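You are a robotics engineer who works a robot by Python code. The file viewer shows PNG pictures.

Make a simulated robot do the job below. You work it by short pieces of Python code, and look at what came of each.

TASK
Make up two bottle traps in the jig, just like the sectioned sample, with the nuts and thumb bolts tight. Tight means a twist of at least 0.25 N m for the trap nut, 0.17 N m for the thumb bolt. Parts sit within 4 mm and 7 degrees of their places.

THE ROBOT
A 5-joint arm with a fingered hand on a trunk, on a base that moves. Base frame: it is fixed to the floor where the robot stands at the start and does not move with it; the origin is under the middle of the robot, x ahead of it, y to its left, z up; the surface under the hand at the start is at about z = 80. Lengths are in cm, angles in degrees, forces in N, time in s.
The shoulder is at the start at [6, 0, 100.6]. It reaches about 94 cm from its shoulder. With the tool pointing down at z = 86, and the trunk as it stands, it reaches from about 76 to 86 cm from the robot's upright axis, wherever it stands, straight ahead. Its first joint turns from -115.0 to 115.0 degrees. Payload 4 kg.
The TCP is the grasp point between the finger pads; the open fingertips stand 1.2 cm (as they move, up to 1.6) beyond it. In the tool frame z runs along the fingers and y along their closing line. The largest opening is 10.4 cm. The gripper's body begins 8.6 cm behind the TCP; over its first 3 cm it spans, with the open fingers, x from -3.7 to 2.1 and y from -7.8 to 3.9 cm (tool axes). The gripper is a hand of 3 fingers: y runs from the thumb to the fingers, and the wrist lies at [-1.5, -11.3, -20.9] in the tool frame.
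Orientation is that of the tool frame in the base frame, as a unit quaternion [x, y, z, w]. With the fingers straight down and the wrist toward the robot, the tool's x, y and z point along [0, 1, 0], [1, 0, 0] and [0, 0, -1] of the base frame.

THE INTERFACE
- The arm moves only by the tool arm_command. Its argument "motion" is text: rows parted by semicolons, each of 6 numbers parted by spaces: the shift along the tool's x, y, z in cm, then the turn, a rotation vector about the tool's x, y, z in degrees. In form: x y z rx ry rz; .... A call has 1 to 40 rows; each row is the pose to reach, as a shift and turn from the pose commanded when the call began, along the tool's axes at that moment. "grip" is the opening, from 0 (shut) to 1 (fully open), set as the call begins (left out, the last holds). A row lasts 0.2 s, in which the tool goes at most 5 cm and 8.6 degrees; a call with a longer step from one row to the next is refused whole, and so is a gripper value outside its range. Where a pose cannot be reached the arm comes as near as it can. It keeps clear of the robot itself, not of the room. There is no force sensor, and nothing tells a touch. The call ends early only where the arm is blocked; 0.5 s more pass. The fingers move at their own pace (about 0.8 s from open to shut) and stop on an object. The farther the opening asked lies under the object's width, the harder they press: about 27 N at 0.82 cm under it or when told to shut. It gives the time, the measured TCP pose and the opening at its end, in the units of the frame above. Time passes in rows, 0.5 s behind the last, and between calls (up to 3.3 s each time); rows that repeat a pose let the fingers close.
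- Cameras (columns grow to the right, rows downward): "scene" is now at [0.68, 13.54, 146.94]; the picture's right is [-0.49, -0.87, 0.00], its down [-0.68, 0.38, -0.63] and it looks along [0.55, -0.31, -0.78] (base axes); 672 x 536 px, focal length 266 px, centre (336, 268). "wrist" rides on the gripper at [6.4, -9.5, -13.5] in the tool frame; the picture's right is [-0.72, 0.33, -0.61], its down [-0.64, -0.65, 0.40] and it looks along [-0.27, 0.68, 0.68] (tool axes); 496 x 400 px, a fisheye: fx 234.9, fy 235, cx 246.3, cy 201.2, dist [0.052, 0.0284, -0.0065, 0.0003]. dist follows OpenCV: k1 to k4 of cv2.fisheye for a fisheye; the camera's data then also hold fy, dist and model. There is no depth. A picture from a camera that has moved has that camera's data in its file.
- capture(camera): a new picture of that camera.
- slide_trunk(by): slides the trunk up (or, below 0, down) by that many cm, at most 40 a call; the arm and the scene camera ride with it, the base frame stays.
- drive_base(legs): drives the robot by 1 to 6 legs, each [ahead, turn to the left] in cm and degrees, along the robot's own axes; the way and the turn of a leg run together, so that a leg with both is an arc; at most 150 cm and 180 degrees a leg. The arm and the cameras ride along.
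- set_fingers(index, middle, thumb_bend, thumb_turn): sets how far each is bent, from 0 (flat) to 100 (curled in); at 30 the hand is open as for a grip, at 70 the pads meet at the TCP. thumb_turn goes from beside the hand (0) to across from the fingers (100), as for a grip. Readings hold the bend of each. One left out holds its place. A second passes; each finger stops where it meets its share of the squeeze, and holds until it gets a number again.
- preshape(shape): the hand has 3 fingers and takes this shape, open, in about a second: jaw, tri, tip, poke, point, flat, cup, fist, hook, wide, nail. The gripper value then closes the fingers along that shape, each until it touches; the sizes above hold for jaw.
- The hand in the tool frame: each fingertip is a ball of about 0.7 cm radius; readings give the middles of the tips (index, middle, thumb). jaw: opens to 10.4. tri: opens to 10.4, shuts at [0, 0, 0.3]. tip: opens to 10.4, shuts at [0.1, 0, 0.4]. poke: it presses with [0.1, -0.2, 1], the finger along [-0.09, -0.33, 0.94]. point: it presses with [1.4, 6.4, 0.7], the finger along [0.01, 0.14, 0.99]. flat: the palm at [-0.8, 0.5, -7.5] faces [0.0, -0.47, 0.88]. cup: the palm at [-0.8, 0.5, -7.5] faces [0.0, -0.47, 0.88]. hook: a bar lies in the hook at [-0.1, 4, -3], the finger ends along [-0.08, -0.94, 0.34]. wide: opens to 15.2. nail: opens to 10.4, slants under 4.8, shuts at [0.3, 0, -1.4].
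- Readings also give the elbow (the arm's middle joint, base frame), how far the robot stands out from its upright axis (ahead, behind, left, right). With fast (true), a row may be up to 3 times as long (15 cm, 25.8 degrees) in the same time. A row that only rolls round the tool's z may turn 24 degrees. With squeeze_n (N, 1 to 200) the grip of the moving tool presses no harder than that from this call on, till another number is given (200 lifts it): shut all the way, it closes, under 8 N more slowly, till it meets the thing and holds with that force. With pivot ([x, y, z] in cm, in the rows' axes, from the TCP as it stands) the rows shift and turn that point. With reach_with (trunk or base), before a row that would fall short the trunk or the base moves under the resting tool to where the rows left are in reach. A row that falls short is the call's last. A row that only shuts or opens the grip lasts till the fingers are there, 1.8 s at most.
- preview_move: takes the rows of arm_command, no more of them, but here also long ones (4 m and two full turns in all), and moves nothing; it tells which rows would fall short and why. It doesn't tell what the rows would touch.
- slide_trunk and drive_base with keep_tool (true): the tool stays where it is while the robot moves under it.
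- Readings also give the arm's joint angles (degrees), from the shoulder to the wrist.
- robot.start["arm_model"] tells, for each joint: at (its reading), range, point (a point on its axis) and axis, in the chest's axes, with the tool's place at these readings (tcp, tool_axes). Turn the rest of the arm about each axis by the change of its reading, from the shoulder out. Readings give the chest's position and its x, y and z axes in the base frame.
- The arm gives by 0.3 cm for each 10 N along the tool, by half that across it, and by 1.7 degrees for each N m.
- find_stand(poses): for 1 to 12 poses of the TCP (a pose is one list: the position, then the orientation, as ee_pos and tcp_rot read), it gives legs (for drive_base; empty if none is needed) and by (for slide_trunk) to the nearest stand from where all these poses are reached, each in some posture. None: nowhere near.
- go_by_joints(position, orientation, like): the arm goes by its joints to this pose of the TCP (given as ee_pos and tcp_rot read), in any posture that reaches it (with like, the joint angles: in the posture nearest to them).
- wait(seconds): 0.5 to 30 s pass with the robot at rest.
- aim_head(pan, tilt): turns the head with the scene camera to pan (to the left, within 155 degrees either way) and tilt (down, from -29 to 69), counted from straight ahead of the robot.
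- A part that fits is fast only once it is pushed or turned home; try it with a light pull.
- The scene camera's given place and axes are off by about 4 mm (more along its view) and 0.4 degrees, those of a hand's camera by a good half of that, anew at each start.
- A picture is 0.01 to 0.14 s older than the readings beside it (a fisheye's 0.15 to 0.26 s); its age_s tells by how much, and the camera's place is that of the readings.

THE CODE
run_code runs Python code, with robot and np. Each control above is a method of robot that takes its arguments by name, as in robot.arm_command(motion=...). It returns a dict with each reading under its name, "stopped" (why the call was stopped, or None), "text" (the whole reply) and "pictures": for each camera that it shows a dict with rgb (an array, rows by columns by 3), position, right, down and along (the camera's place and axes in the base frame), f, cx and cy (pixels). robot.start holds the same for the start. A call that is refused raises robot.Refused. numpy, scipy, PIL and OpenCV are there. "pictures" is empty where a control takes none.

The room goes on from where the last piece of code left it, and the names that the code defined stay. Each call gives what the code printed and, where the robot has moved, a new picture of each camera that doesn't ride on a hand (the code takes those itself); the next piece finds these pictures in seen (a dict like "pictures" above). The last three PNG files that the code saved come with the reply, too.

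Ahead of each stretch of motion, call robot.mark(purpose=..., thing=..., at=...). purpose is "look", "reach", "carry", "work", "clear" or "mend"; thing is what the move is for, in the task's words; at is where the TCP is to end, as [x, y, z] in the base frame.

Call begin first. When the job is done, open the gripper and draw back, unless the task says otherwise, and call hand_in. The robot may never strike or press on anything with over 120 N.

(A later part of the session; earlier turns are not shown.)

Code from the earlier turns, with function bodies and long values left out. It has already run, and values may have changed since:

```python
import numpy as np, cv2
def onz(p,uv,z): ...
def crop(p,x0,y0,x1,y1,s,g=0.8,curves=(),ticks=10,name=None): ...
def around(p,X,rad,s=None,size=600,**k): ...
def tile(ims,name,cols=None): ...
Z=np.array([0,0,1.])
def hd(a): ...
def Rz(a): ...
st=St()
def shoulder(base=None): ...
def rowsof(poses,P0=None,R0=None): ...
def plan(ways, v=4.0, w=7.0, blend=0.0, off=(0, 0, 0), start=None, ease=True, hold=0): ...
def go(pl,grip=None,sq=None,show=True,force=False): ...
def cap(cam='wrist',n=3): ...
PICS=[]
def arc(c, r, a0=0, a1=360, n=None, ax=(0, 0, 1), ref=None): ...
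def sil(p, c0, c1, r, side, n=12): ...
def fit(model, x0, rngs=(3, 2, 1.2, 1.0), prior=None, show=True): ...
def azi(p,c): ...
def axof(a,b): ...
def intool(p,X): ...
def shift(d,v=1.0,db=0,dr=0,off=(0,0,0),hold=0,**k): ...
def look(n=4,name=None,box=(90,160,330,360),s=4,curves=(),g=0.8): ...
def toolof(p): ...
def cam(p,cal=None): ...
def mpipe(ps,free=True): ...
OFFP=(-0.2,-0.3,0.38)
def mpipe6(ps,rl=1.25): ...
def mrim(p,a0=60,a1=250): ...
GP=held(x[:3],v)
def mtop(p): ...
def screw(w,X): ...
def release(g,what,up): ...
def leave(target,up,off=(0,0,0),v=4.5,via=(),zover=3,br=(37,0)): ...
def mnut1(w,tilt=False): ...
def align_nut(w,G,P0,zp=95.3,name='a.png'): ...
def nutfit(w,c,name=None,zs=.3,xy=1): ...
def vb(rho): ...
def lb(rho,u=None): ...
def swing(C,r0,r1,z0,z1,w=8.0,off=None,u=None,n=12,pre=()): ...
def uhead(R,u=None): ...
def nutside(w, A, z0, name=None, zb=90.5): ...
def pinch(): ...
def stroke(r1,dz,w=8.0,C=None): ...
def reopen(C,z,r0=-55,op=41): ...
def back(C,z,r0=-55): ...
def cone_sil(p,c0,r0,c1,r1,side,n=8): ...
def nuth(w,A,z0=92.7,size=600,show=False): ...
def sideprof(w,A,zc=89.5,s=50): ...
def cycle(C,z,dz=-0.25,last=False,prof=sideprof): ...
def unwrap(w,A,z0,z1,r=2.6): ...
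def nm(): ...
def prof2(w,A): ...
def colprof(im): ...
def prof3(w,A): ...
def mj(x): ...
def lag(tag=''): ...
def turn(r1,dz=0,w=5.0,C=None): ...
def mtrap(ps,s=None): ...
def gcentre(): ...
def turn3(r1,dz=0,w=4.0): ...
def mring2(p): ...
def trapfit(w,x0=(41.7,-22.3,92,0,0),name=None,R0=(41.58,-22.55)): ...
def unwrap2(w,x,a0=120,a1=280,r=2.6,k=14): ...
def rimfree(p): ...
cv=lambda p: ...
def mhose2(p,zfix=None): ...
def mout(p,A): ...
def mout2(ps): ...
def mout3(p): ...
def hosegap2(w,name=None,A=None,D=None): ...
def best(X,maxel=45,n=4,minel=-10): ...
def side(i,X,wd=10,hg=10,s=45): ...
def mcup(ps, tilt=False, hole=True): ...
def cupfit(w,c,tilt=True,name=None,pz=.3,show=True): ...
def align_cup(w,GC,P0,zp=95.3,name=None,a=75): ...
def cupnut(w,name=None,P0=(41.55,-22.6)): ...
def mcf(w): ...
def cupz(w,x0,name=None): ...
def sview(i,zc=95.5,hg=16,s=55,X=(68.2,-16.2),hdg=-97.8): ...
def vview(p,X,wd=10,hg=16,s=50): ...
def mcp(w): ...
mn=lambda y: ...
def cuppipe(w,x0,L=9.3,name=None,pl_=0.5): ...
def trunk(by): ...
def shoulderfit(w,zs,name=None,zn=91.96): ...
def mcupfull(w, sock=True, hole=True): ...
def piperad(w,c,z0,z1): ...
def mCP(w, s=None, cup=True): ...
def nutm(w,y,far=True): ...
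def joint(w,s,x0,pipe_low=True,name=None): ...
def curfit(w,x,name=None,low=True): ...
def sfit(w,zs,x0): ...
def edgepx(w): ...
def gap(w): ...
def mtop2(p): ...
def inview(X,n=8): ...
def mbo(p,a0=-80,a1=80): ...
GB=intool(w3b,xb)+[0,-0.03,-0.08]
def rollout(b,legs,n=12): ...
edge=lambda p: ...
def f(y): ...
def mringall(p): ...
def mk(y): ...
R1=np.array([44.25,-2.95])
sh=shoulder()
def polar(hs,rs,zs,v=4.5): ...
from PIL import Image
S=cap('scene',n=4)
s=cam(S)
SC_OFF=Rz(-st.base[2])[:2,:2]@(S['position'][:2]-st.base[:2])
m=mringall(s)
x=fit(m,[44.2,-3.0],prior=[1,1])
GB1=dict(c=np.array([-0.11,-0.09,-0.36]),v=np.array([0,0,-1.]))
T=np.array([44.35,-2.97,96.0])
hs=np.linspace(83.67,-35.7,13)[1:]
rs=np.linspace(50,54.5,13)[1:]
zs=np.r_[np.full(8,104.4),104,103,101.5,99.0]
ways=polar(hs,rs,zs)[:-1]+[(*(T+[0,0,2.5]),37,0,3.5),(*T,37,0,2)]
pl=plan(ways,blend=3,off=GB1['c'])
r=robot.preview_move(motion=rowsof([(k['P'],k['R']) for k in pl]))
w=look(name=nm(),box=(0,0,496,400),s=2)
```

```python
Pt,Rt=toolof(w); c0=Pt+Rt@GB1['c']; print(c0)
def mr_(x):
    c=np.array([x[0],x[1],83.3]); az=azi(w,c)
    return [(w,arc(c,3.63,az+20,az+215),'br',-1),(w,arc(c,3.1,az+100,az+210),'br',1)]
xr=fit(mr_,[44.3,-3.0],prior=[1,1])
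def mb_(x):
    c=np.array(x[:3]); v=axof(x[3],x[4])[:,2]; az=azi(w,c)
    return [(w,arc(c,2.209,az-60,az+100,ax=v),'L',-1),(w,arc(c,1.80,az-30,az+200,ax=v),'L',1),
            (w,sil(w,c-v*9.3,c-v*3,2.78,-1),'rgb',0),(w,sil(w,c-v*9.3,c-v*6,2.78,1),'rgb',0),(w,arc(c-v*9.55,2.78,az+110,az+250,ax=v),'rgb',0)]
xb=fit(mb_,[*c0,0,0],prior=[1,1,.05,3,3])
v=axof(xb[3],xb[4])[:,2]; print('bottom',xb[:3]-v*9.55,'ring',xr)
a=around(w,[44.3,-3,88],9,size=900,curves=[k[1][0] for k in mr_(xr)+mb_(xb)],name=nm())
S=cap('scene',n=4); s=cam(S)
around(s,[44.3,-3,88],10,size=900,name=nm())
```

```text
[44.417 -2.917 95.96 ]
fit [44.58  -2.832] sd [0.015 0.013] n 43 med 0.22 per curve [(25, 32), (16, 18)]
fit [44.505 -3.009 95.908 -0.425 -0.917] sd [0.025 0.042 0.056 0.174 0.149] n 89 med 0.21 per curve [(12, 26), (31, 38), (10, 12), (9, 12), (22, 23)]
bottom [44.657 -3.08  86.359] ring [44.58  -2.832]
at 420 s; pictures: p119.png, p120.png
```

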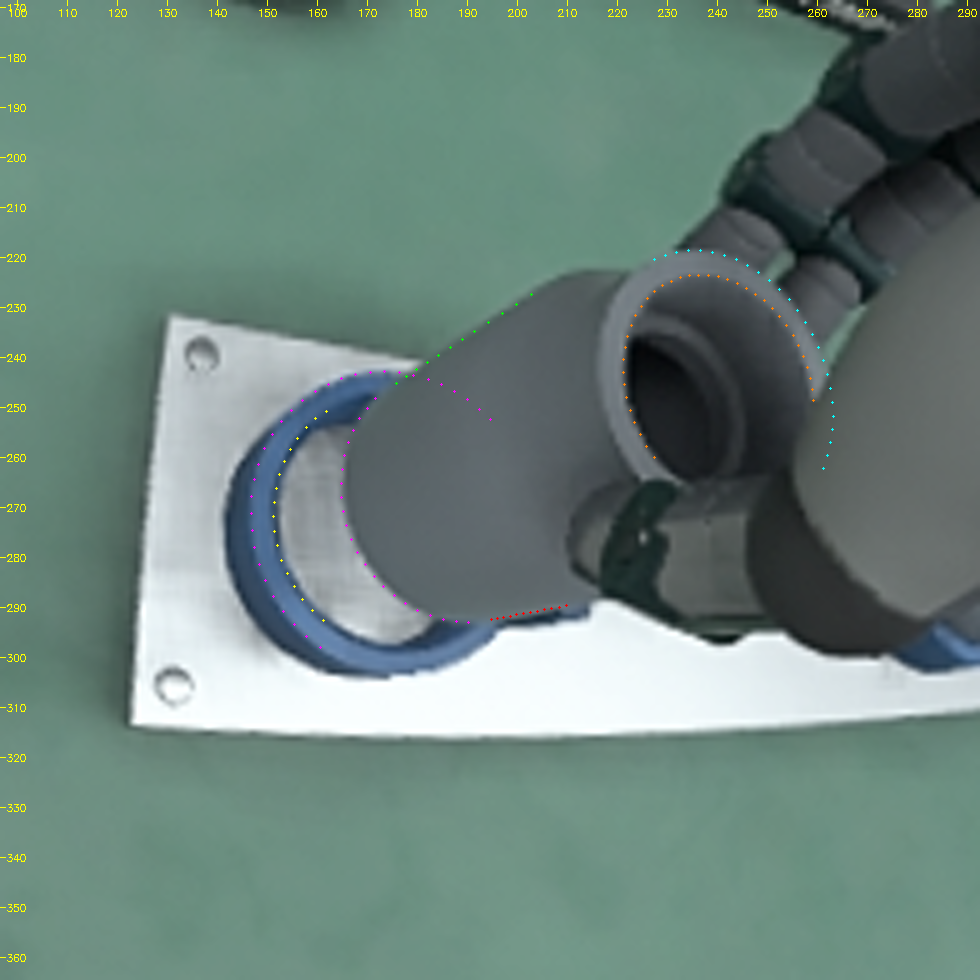

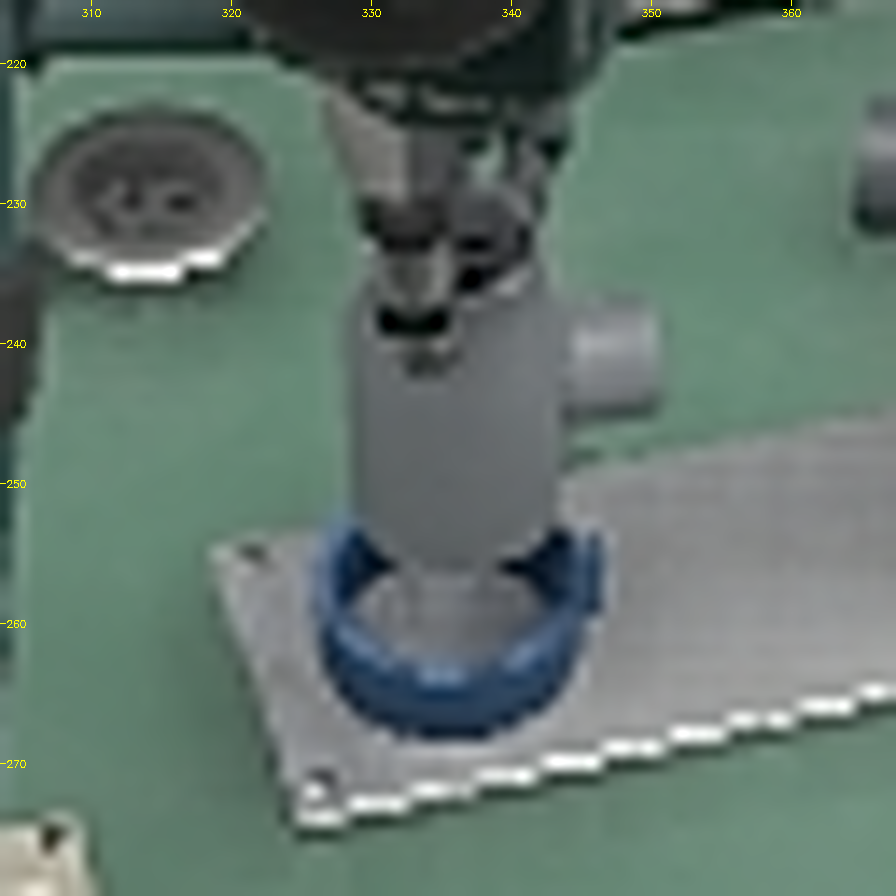

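```python
def mo_(x):
    c=np.array([x[0],x[1],95.95]); d=hd(x[2]); a=c-Z*5.1; az=azi(s,c); ref=s['position']-a
    return [(s,sil(s,c-Z*9,c-Z*3,2.78,-1),'rgb',0),(s,sil(s,c-Z*9.3,c-Z*7.3,2.78,1,5),'rgb',0),(s,arc(c-Z*9.55,2.78,az+130,az+230),'rgb',0)]+[(s,sil(s,a+d*3.5,a+d*4.8,1.59,k,6),'rgb',0) for k in (1,-1)]+[(s,arc(a+d*5.05,1.59,-70,70,ax=d,ref=ref),'rgb',0)]
xo=fit(mo_,[44.7,-3,-98],prior=[1,1,10])
pegs=[np.array([44.79,-2.93,85.3])+3.6*hd(-97.8+k*36) for k in (1,-1)]
cvs=[k[1][0] for k in mo_(xo)]
around(s,[44.3,-4,88],8,size=900,name=nm(),curves=cvs)
print(onz(s,[[342.4,245.6],[345.8,254]],85.3))
```

```text
fit [  44.8     -3.101 -106.129] sd [0.044 0.03  0.991] n 66 med 0.2 per curve [(12, 12), (5, 5), (15, 16), (6, 6), (2, 6), (23, 23)]
[[47.053 -6.69  85.3  ]
 [42.765 -6.121 85.3  ]]
at 420 s; pictures: p121.png
```

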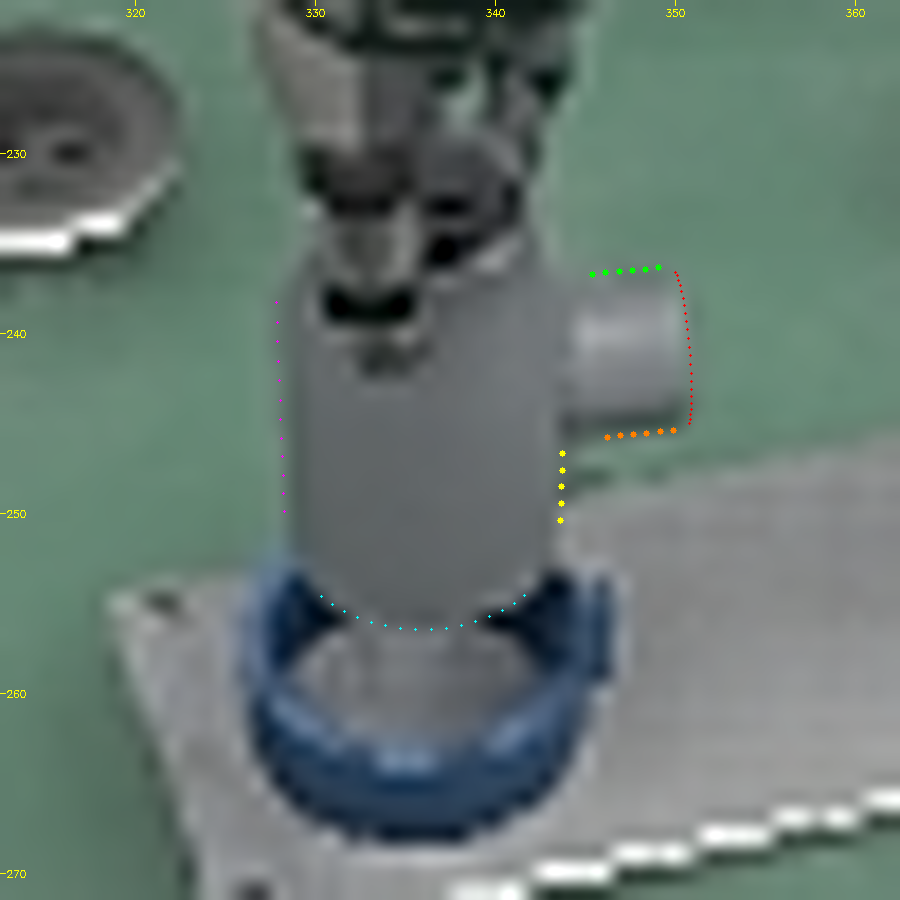

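```python
for i in range(len(PICS)-16,len(PICS)):
    P=PICS[i]; r=P.get('r',{})
    print(i,P['rgb'].shape,P['position'].round(1),r.get('t'),r.get('ee_pos'),r.get('gripper_width'),r.get('joint angles'),P.get('base'))
```

```text
172 (400, 496, 3) [ 28.4 -22.2 107.4] 384.6 [41.75, -22.06, 95.78] 3.71 [-9.2, -9.4, 0.0, 146.0, 0.0, -0.3, -10.9] [  2.657 -43.919  20.223]
173 (400, 496, 3) [ 28.2 -22.2 106.6] 385.5 [41.87, -21.99, 95.15] 3.7 [-9.2, -9.6, 0.0, 145.8, 0.0, 0.2, -10.9] [  2.657 -43.919  20.223]
174 (400, 496, 3) [ 28.3 -22.3 107.2] 387.1 [41.65, -22.07, 95.74] 3.67 [-9.1, -10.9, 0.0, 145.5, 0.0, 1.8, -10.9] [  2.657 -43.919  20.223]
175 (400, 496, 3) [ 28.1 -22.3 106.5] 389.2 [41.78, -22.09, 94.96] 3.3 [-9.2, -9.6, 0.0, 145.9, 0.0, 0.0, -11.0] [  2.657 -43.919  20.223]
176 (400, 496, 3) [ 28.1 -22.3 107.1] 390.6 [41.71, -22.22, 95.63] 3.35 [-9.2, -10.8, 0.0, 145.6, 0.0, 1.5, -11.0] [  2.657 -43.919  20.223]
177 (400, 496, 3) [ 28.1 -22.2 106.8] 393.2 [41.73, -22.12, 95.14] 9.46 [-9.2, -10.0, 0.0, 146.0, 0.0, 0.5, -10.9] [  2.657 -43.919  20.223]
178 (400, 496, 3) [ 28.  -22.3 115. ] 394.8 [41.65, -22.15, 103.57] 9.42 [-9.2, -10.0, 0.0, 146.0, 0.0, 0.3, -10.9] [  2.657 -43.919  20.223]
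179 (400, 496, 3) [ 65.2  -1.1 107.4] 397.9 [76.69, -2.15, 93.72] 7.54 [-8.8, 66.8, 0.0, 40.9, 0.0, 35.5, -0.2] [  2.657 -43.919  20.223]
180 (400, 496, 3) [ 65.6  -1.1 102.6] 399.3 [76.76, -2.31, 89.08] 6.94 [-8.7, 71.4, 0.0, 39.5, 0.0, 32.4, -0.3] [  2.657 -43.919  20.223]
181 (400, 496, 3) [ 65.6  -1.1 102.6] 401.2 [76.75, -2.3, 89.1] 3.79 [-8.7, 71.4, 0.0, 39.5, 0.0, 32.4, -0.3] [  2.657 -43.919  20.223]
182 (400, 496, 3) [ 34.8 -10.1 117.7] 404.2 [46.11, -8.97, 104.17] 3.46 [-19.0, 9.0, 0.0, 121.0, 0.0, 13.0, -0.1] [  2.657 -43.919  20.223]
183 (536, 672, 3) [ -1.3 -30.9 158.3] 404.2 [46.11, -8.97, 104.17] 3.46 [-19.0, 9.0, 0.0, 121.0, 0.0, 13.0, -0.1] [  2.657 -43.919  20.223]
184 (536, 672, 3) [-13.8  22.4 158.2] 411.5 [4.03, 78.6, 104.09] 3.52 [-19.1, 9.1, 0.0, 120.9, 0.0, 13.1, 0.0] [-2.552 23.426 64.57 ]
185 (536, 672, 3) [-13.8  22.4 158.2] 411.5 [4.03, 78.6, 104.09] 3.52 [-19.1, 9.1, 0.0, 120.9, 0.0, 13.1, 0.0] [-2.552 23.426 64.57 ]
186 (400, 496, 3) [ 40.9   8.  109.2] 419.7 [44.49, -2.94, 95.59] 3.52 [101.6, 24.9, 0.0, 115.0, 0.0, 3.3, 0.2] [-2.552 23.426 64.57 ]
187 (536, 672, 3) [-13.8  22.3 158.2] 419.7 [44.49, -2.94, 95.59] 3.52 [101.6, 24.9, 0.0, 115.0, 0.0, 3.3, 0.2] [-2.552 23.426 64.57 ]
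at 420 s; pictures: none, as the robot has not moved
```

```python
ims=[]
for i in (179,180,181,182):
    p=cam(PICS[i]); ims.append(crop(p,140,190,300,350,3,g=0.7))
tile(ims,nm(),cols=2)
p=cam(PICS[183]); around(p,[46.1,-9,99.5],9,size=800,name=nm())
print(type(ims[0]))
```

```text
<class 'numpy.ndarray'>
at 420 s; pictures: p122.png, p123.png
```

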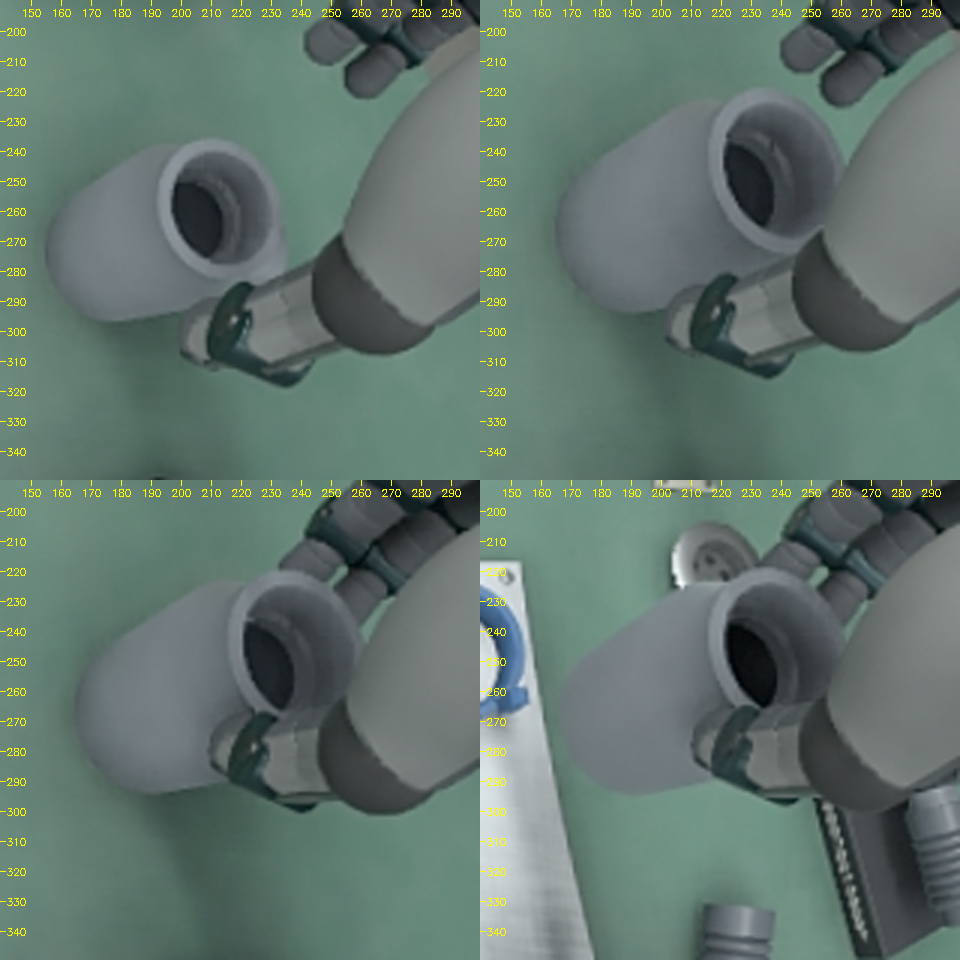

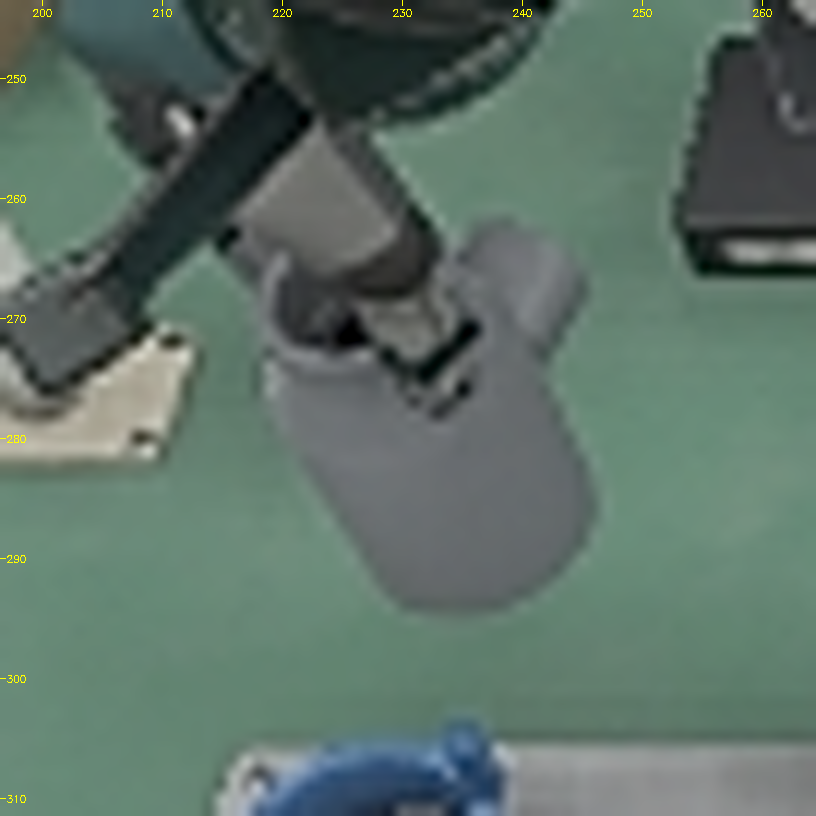

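```python
pa=cam(PICS[183]); pb=s
ha=20.223+19.0; hb=64.57-101.6
def mj2(x):
    o=[]
    # x: xa,ya,xb,yb,phia,phib,dz,end,bias
    e=x[8]
    c=np.array([x[0],x[1],104.5]); d=hd(ha+x[4]); a=c-Z*x[6]; az=azi(pa,c); ref=pa['position']-a
    o+=[(pa,sil(pa,c-Z*9,c-Z*3,2.78+e,-1),'rgb',0),(pa,sil(pa,c-Z*9.3,c-Z*6.5,2.78+e,1,6),'rgb',0),(pa,arc(c-Z*9.55,2.78+e,az+110,az+250),'rgb',0)]
    o+=[(pa,sil(pa,a+d*3.6,a+d*4.8,1.59+e,k,6),'rgb',0) for k in (1,-1)]+[(pa,arc(a+d*x[7],1.59+e,-75,75,ax=d,ref=ref),'rgb',0)]
    c=np.array([x[2],x[3],95.95]); d=hd(hb+x[5]); a=c-Z*x[6]; az=azi(pb,c); ref=pb['position']-a
    o+=[(pb,sil(pb,c-Z*7.5,c-Z*3,2.78+e,-1),'rgb',0),(pb,sil(pb,c-Z*9.3,c-Z*7.8,2.78+e,1,5),'rgb',0),(pb,arc(c-Z*9.55,2.78+e,az+130,az+230),'rgb',0)]
    o+=[(pb,sil(pb,a+d*3.5,a+d*4.8,1.59+e,k,6),'rgb',0) for k in (1,-1)]+[(pb,arc(a+d*x[7],1.59+e,-70,70,ax=d,ref=ref),'rgb',0)]
    return o
x=fit(mj2,[46.1,-9,44.8,-3.1,-62,-66,5.1,5.05,0],prior=[1,1,1,1,10,10,.02,.02,.1])
cv_=[k[1][0] for k in mj2(x)]
tile([around(pa,[46.1,-9,99.5],8,size=700,curves=cv_[:6]),around(pb,[44.3,-4,90],8,size=700,curves=cv_[6:])],nm())
def mj3(y): return mj2([*y[:4],y[4],y[4],*y[5:]])
y=fit(mj3,[*x[:4],-64,5.1,5.05,0],prior=[1,1,1,1,10,1,1,.1])
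```

```text
fit [ 46.557  -9.112  44.8    -3.186 -63.036 -64.346   5.454   4.892   0.024] sd [0.022 0.013 0.029 0.022 0.568 0.881 0.058 0.028 0.011] n 150 med 0.11 per curve [(12, 12), (6, 6), (23, 23), (6, 6), (6, 6), (25, 25), (12, 12), (5, 5), (15, 16), (6, 6), (2, 6), (23, 23)]
fit [ 46.573  -9.103  44.788  -3.176 -62.799   5.533   4.913   0.028] sd [0.019 0.012 0.024 0.02  0.543 0.054 0.028 0.01 ] n 151 med 0.11 per curve [(12, 12), (6, 6), (23, 23), (6, 6), (6, 6), (25, 25), (12, 12), (5, 5), (15, 16), (6, 6), (4, 6), (23, 23)]
at 420 s; pictures: p124.png
```

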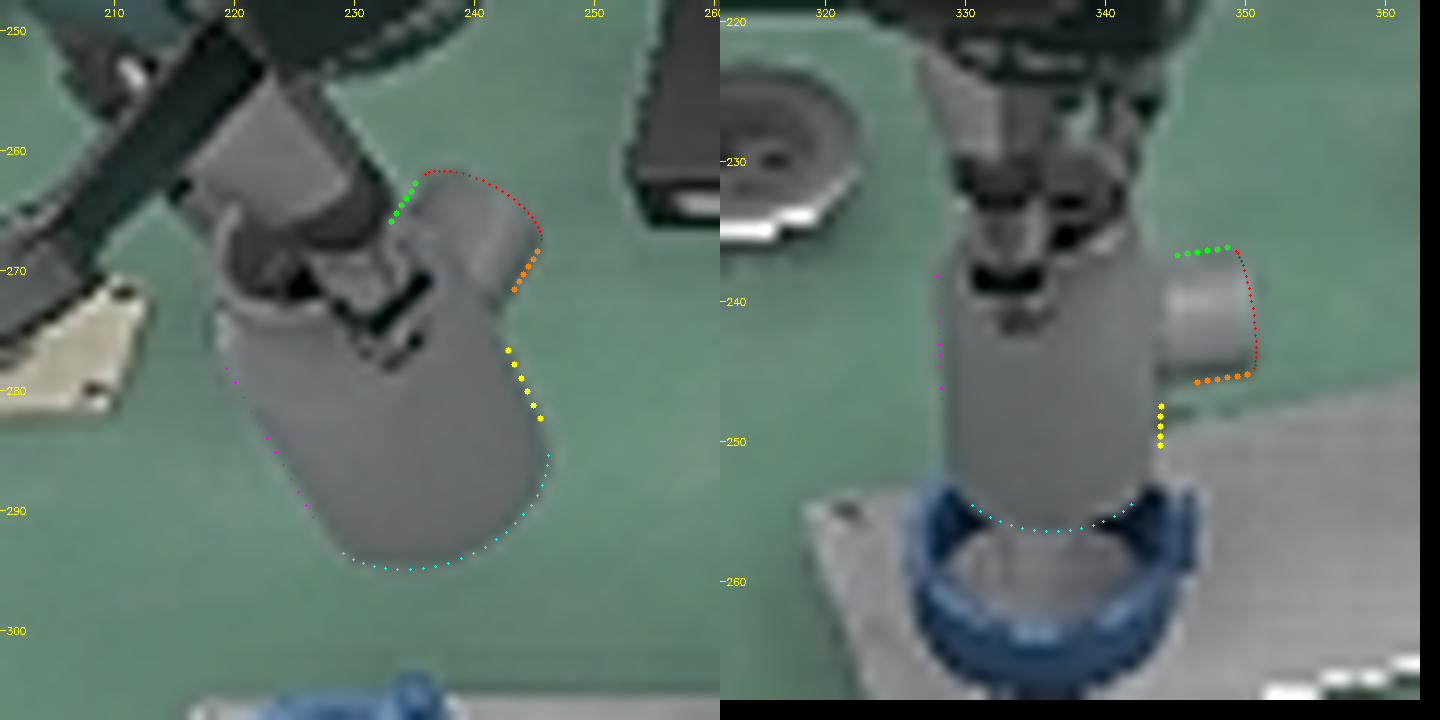

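```python
offb=GB1['c']+[0,0,9.55]
b0=st.P+st.R@offb; print(b0)
tb=np.r_[b0[:2]+[0.02,0.22],80.95]
pl=plan([(tb[0],tb[1],84.5,37,-2,1.5),(tb[0],tb[1],82.0,37,-2,1.0),(*tb,37,-1.5,0.6)],off=offb,blend=0.5)
print(len(pl))
go(pl,sq=10)
w=look(name=nm(),box=(120,190,330,350))
lag()
S=cap('scene',n=4); s=cam(S)
around(s,[44.3,-4,86],9,size=900,name=nm())
```

```text
[44.35 -2.97 86.45]
8
t 421.6 stopped None ee [44.69, -2.71, 90.15] err [ 0.1  -0.11  0.01] rot err [-0.1 -0.2  0. ] w 3.41 bend [57.0, 57.0, 55.0, 100.0] q [101.1  31.6 115.8  -4.5  -1.3] H 112.17
tool [44.68 -2.59 90.26] minus cmd [0.09 0.01 0.12] [ 0.02 -0.15  0.03] tips [[0.5, 2.44, 0.5], [-1.14, 2.3, 0.46], [0.1, -2.74, 0.29]]
 dq [-0.15 -0.22 -0.01  0.13  0.2 ] dP [ 0.1  -0.11  0.01] tips [0.5, 2.44, 0.5] [0.1, -2.74, 0.29] w 3.41
at 422 s; pictures: scene, p125.png, p126.png
```

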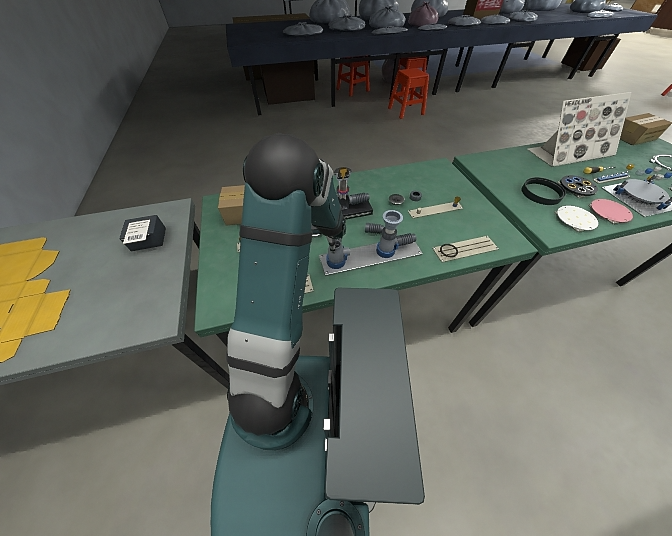

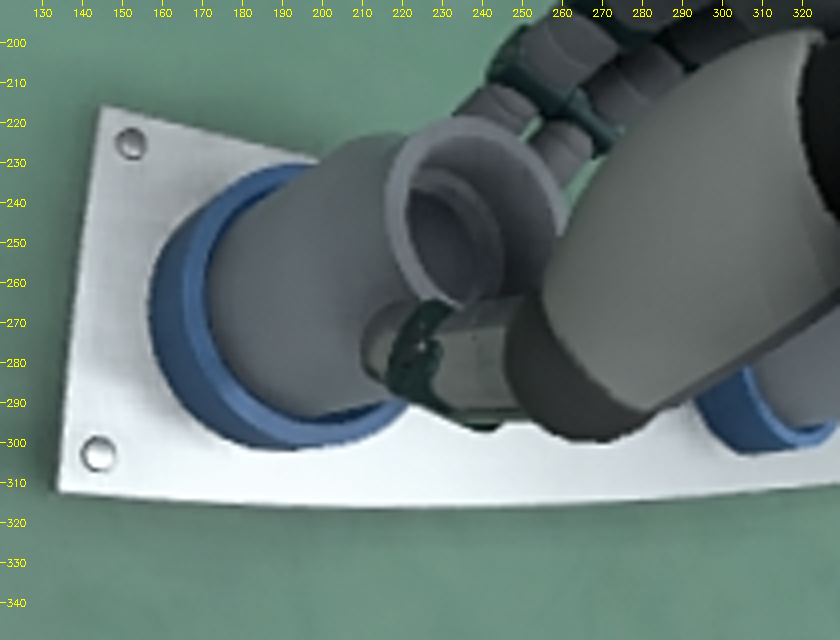

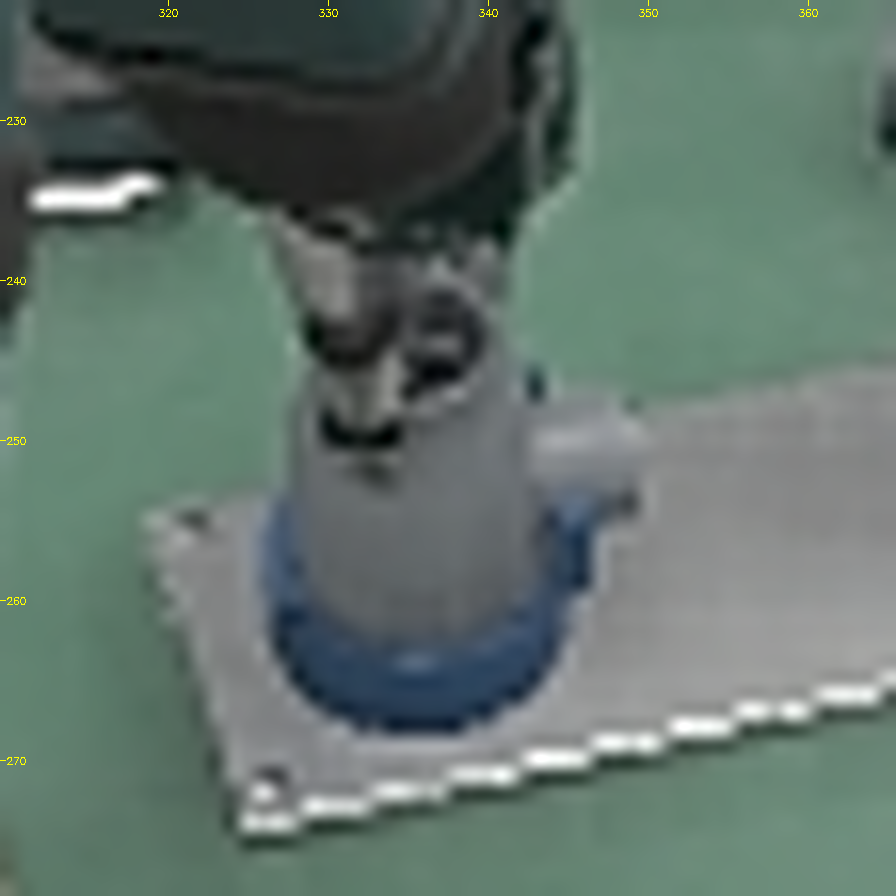

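```python
Pt,Rt=toolof(w); c0=Pt+Rt@GB1['c']; print(c0)
def mb_(x):
    c=np.array(x[:3]); v=axof(x[3],x[4])[:,2]; az=azi(w,c)
    return [(w,arc(c,2.209,az-30,az+100,ax=v),'L',-1),(w,arc(c,1.80,az-30,az+200,ax=v),'L',1),
            (w,sil(w,c-v*6.3,c-v*3,2.78,-1),'rgb',0)]
xb=fit(mb_,[*c0,0,0],prior=[1,1,.3,3,3]); print(intool(w,xb[:3]))
def mr_(x):
    c=np.array([x[0],x[1],83.3]); az=azi(w,c)
    return [(w,arc(c,3.63,az+75,az+260),'rgb',0),(w,arc(c-Z*2.45,3.63,az+110,az+250),'br',-1)]
xr=fit(mr_,[44.5,-2.9],prior=[1,1])
a=around(w,[44.3,-3,87],7,size=900,curves=[k[1][0] for k in mr_(xr)+mb_(xb)],name=nm())
print(GP,OFFP)
```

```text
[44.545 -2.622 90.621]
fit [44.594 -2.605 90.682 -0.751  0.36 ] sd [0.049 0.094 0.126 0.414 0.41 ] n 58 med 0.12 per curve [(12, 21), (31, 38), (10, 12)]
[-0.069 -0.06  -0.421]
fit [44.571 -2.964] sd [0.01  0.007] n 52 med 0.19 per curve [(29, 30), (21, 23)]
{'c': array([-0.08 ,  0.088, -0.654]), 'v': array([ 0.031,  0.024, -0.999])} (-0.2, -0.3, 0.38)
at 422 s; pictures: p127.png
```

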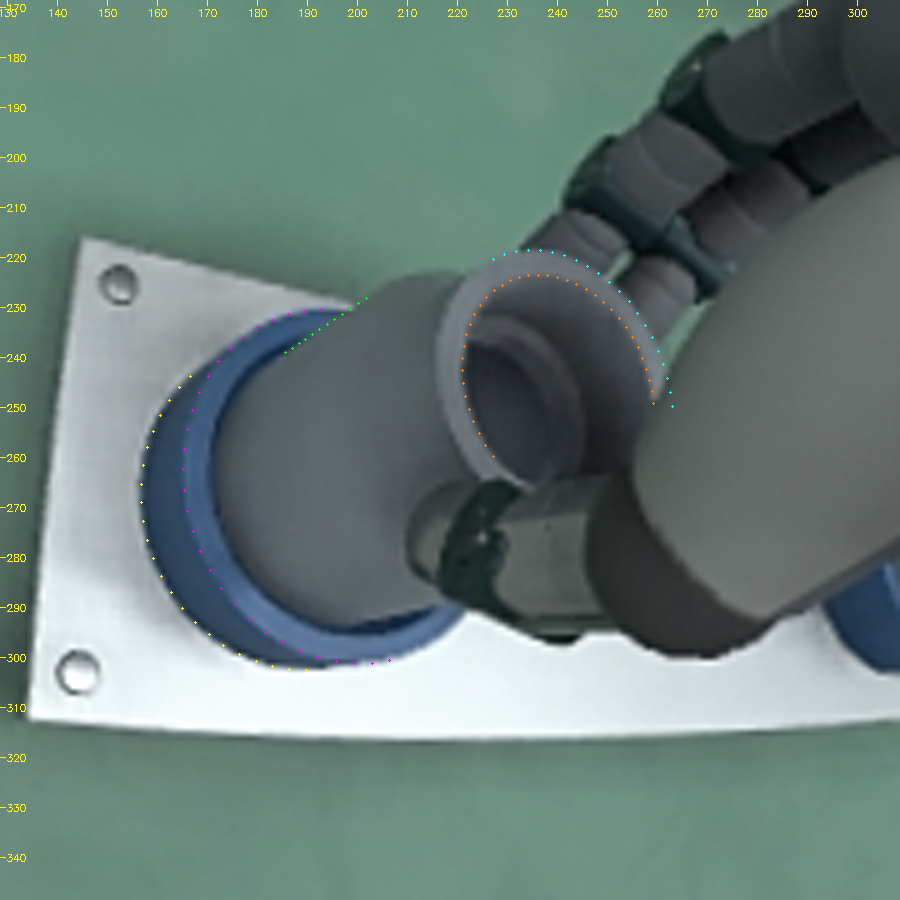

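```python
wa=cam(PICS[186]); wb=w
m=mpipe([wa,wb]); x=fit(m,[64.7,9.5,89.65,1.555,1.371],prior=[1,1,.001,.001,.001],rngs=(5,3,2,1.2,1))
tile([around(p,[64.7,9.5,86],7,size=600,curves=[k[1][0] for k in m(x) if k[0] is p]) for p in (wa,wb)],nm())
PIPE1=x[:3]
Image.fromarray(wb['rgb'].astype(np.uint8)).resize((992,800)).save(nm())
```

```text
fit [64.707  9.499 89.65   1.555  1.37 ] sd [0.012 0.009 0.001 0.001 0.002] n 213 med 0.27 per curve [(26, 26), (60, 60), (11, 12), (12, 12), (26, 26), (60, 60), (12, 12), (1, 12)]
at 422 s; pictures: p128.png, p129.png
```

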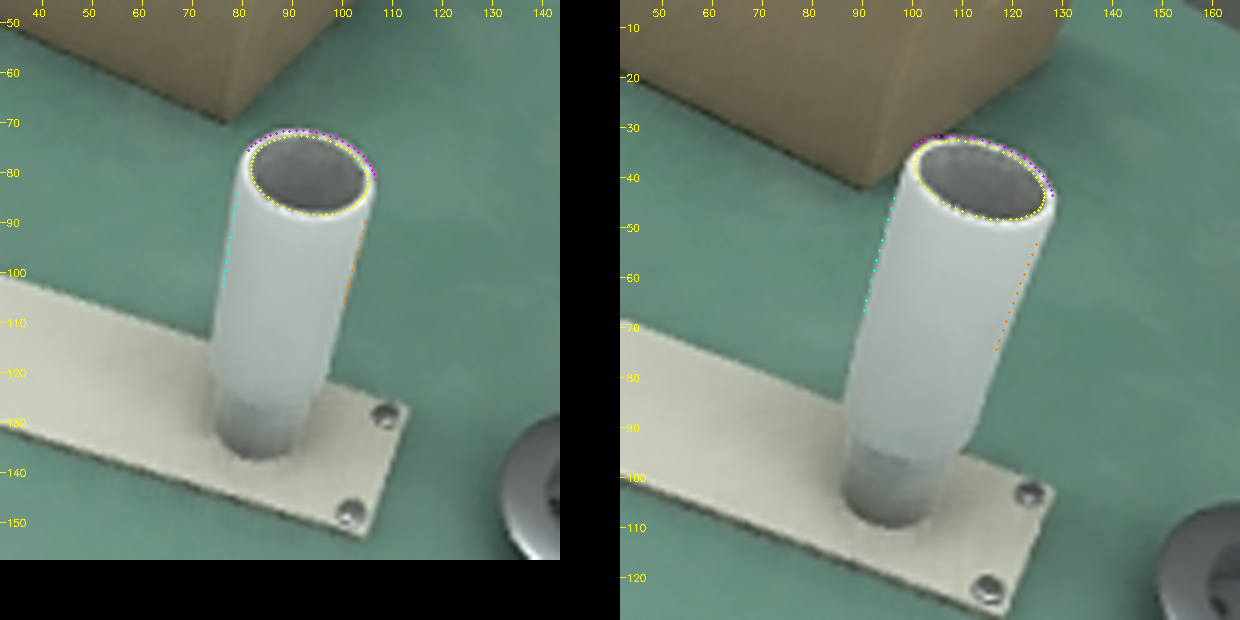

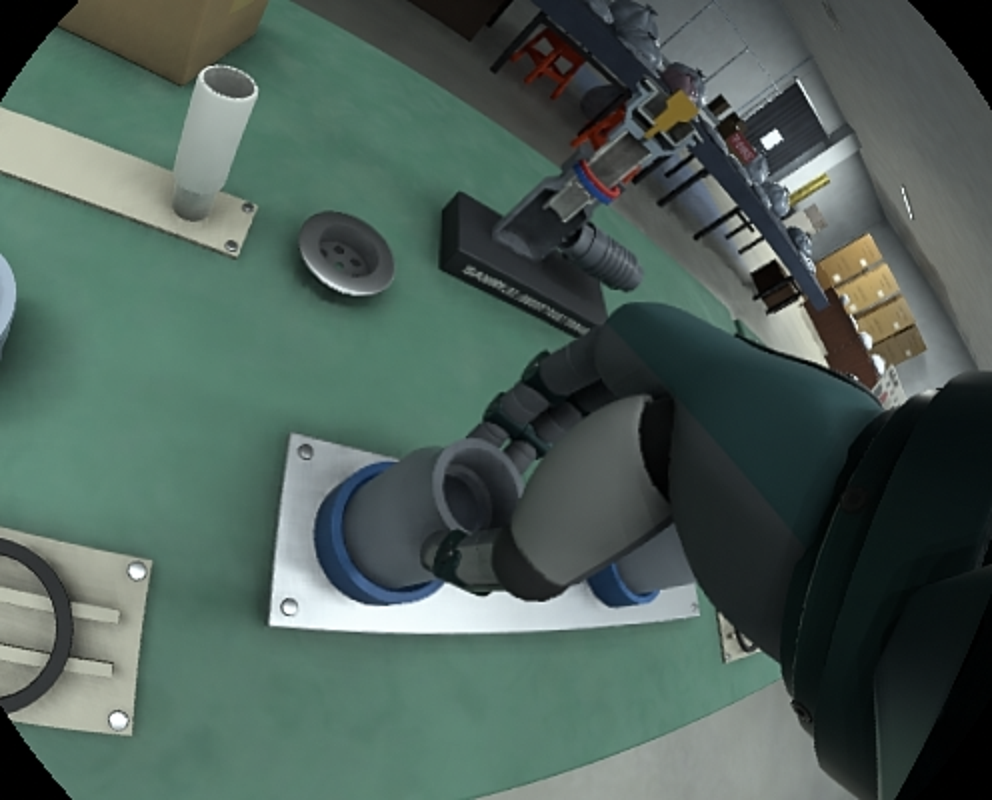

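```python
b0=st.P+st.R@offb
go(plan([(b0[0],b0[1]-0.17,b0[2]-0.08,37,0,0.6)],off=offb),show=True)
release(0.56,'trap body',4)
robot.mark(purpose='reach',thing='pipe',at=[64.7,9.5,89.0])
pl=leave([64.7,9.5,92.0],3.5,off=OFFP,zover=1.5,via=[(52,1.5,95.5)])
print(len(pl)); go(pl[:3]+[],show=False) if False else None
go(pl)
w=look(name=nm(),box=(120,190,330,350))
x=fit(mpipe([w]),[64.7,9.5,89.65,1.555,1.371],prior=[1,1,.001,.001,.001],rngs=(5,3,2,1.2,1)); print(intool(w,x[:3]))
```

```text
t 422.2 stopped None ee [44.61, -2.87, 90.13] err [0.1  0.02 0.07] rot err [-0.1  0.1  0.2] w 3.42 bend [57.0, 57.0, 55.0, 100.0] q [101.4  31.7 115.6  -4.3   0. ] H 112.17
10
t 425.8 stopped None ee [65.02, 9.59, 92.61] err [-0.03 -0.01  0.23] rot err [-0.1 -0.1  0.2] w 5.74 bend [47.0, 47.0, 49.0, 100.0] q [82.3 45.3 84.5 13.1 -0.1] H 112.17
tool [65.02  9.56 92.56] minus cmd [-0.03 -0.04  0.18] [-0.11 -0.03  0.14] tips [[0.59, 3.68, 0.36], [-1.1, 3.72, 0.39], [-0.03, -3.71, 0.27]]
fit [64.538  9.446 89.65   1.555  1.371] sd [0.007 0.008 0.001 0.001 0.001] n 81 med 0.2 per curve [(20, 26), (43, 60), (12, 12), (1, 12)]
[-0.25  -0.423  2.913]
at 426 s; pictures: scene, p130.png
```

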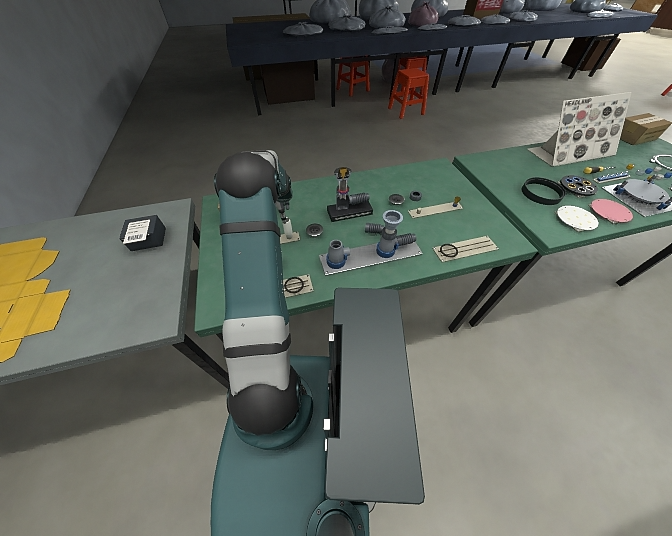

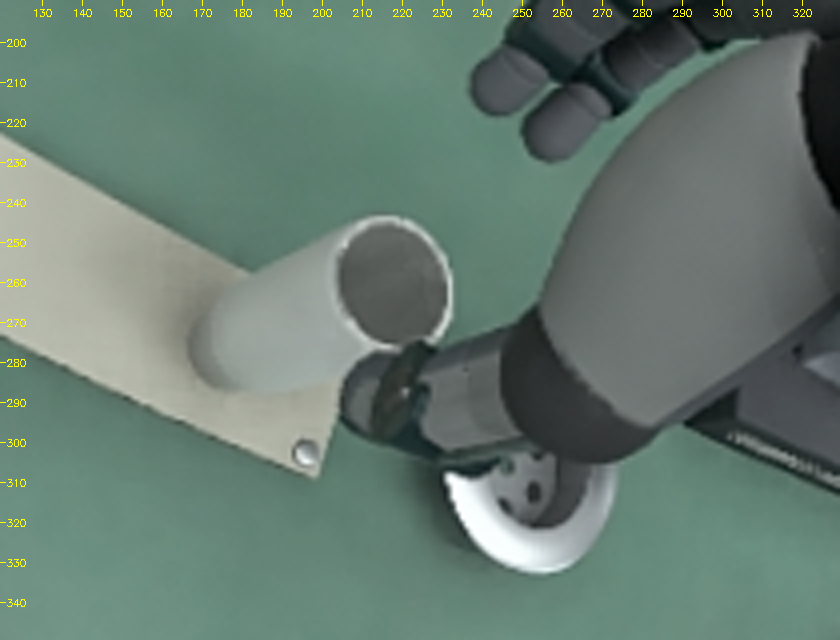

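```python
go(plan([(64.57,9.46,88.5,37,0,1.6)],off=OFFP))
go(shift((0,0,0)),grip=0.0,sq=20)
w=look(name=nm(),box=(120,190,330,350))
Pt,Rt=toolof(w)
m=mpipe6([w],1.29); x=fit(m,[64.55,9.45,89.65,0,0],prior=[1,1,.01,3,3]); print(intool(w,x[:3]))
```

```text
t 427.3 stopped None ee [65.03, 9.53, 88.86] err [ 0.11 -0.03 -0.02] rot err [-0.1 -0.1  0.2] w 5.74 bend [47.0, 47.0, 49.0, 100.0] q [82.3 49.  84.4  9.4 -0.1] H 112.17
t 429.0 stopped None ee [65.04, 9.52, 88.85] err [ 0.12 -0.04 -0.03] rot err [-0.1 -0.1  0.2] w 2.37 bend [63.0, 62.0, 59.0, 100.0] q [82.3 49.  84.4  9.4 -0.1] H 112.17
tool [65.02  9.55 88.91] minus cmd [ 0.1  -0.01  0.03] [-0.08 -0.12  0.18] tips [[0.63, 1.75, 0.4], [-1.06, 1.81, 0.43], [-0.02, -2.23, 0.31]]
fit [64.804  9.199 89.646  0.684  0.076] sd [0.016 0.017 0.014 0.205 0.221] n 67 med 0.24 per curve [(29, 60), (11, 26), (10, 20), (12, 12), (0, 12)]
[-0.403 -0.097 -0.732]
at 429 s; pictures: scene, p131.png
```

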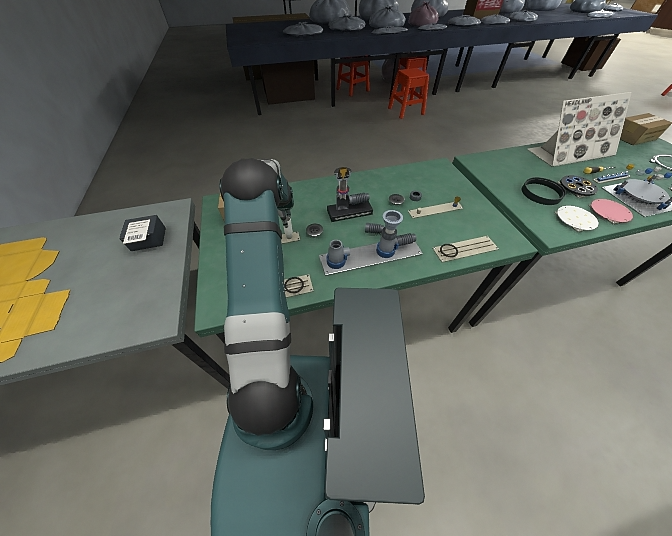

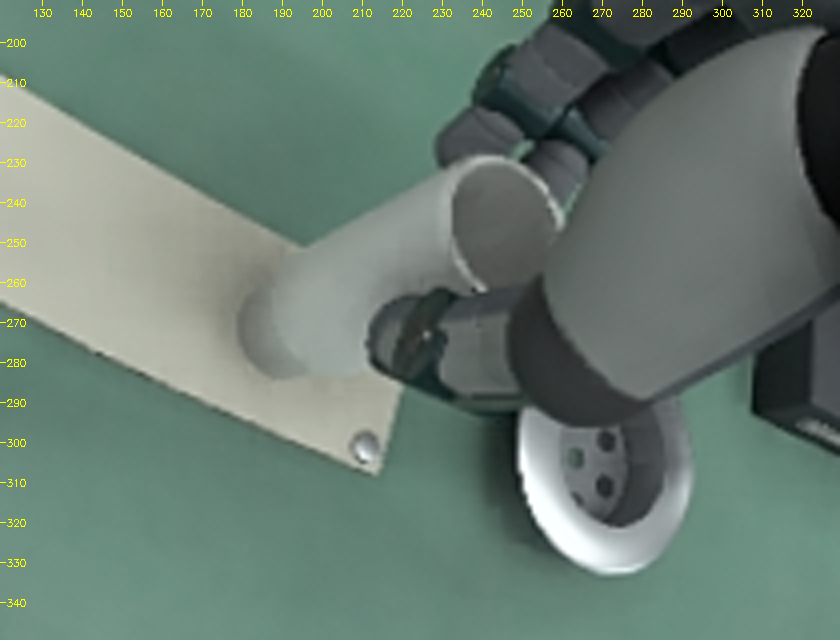

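```python
robot.mark(purpose='carry',thing='pipe',at=[44.6,-2.9,94.6])
offp=np.array([-0.2,-0.15,-0.72])
c0=st.P+st.R@offp
pl=plan([(c0[0],c0[1],c0[2]+3,37,0,1.8),(60,6.5,99,37,0,4),(49,0,102,37,0,4),(44.55,-2.85,101.6,37,0,3),(44.55,-2.85,100.9,37,0,1.5)],off=offp,blend=2)
go(pl)
w=look(name=nm(),box=(120,190,330,350))
Pt,Rt=toolof(w); c=Pt+Rt@offp
m=mpipe6([w],1.29); x=fit(m,[*c,0,0],prior=[1,1,.05,3,3]); print(intool(w,x[:3]))
v=axof(x[3],x[4])[:,2]; print('bottom',x[:3]-v*9.35)
mb=mrim(w,100,260); xb=fit(mb,[44.55,-2.85,90.5],prior=[1,1,.001])
around(w,[44.5,-2.9,94],7,size=900,name=nm(),curves=[k[1][0] for k in m(x)+mb(xb)])
```

```text
t 431.9 stopped None ee [44.73, -2.64, 99.99] err [-0.06  0.14 -0.19] rot err [ 0.2  0.1 -0.2] w 2.08 bend [63.0, 62.0, 60.0, 100.0] q [101.2  19.9 113.5   9.7   0.2] H 112.17
tool [ 44.79  -2.66 100.08] minus cmd [ 0.    0.12 -0.1 ] [ 0.18  0.05 -0.06] tips [[0.69, 1.56, 0.42], [-1.05, 1.73, 0.47], [0.08, -2.28, 0.31]]
fit [ 44.498  -3.122 100.795   2.524   1.52 ] sd [0.015 0.029 0.034 0.123 0.13 ] n 76 med 0.17 per curve [(30, 60), (10, 26), (20, 20), (11, 12), (0, 12)]
[-0.547  0.04  -0.72 ]
bottom [44.25  -2.71  91.457]
fit [44.579 -2.801 90.5  ] sd [0.008 0.008 0.001] n 55 med 0.18 per curve [(26, 26), (26, 26)]
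at 432 s; pictures: scene, p132.png, p133.png
```

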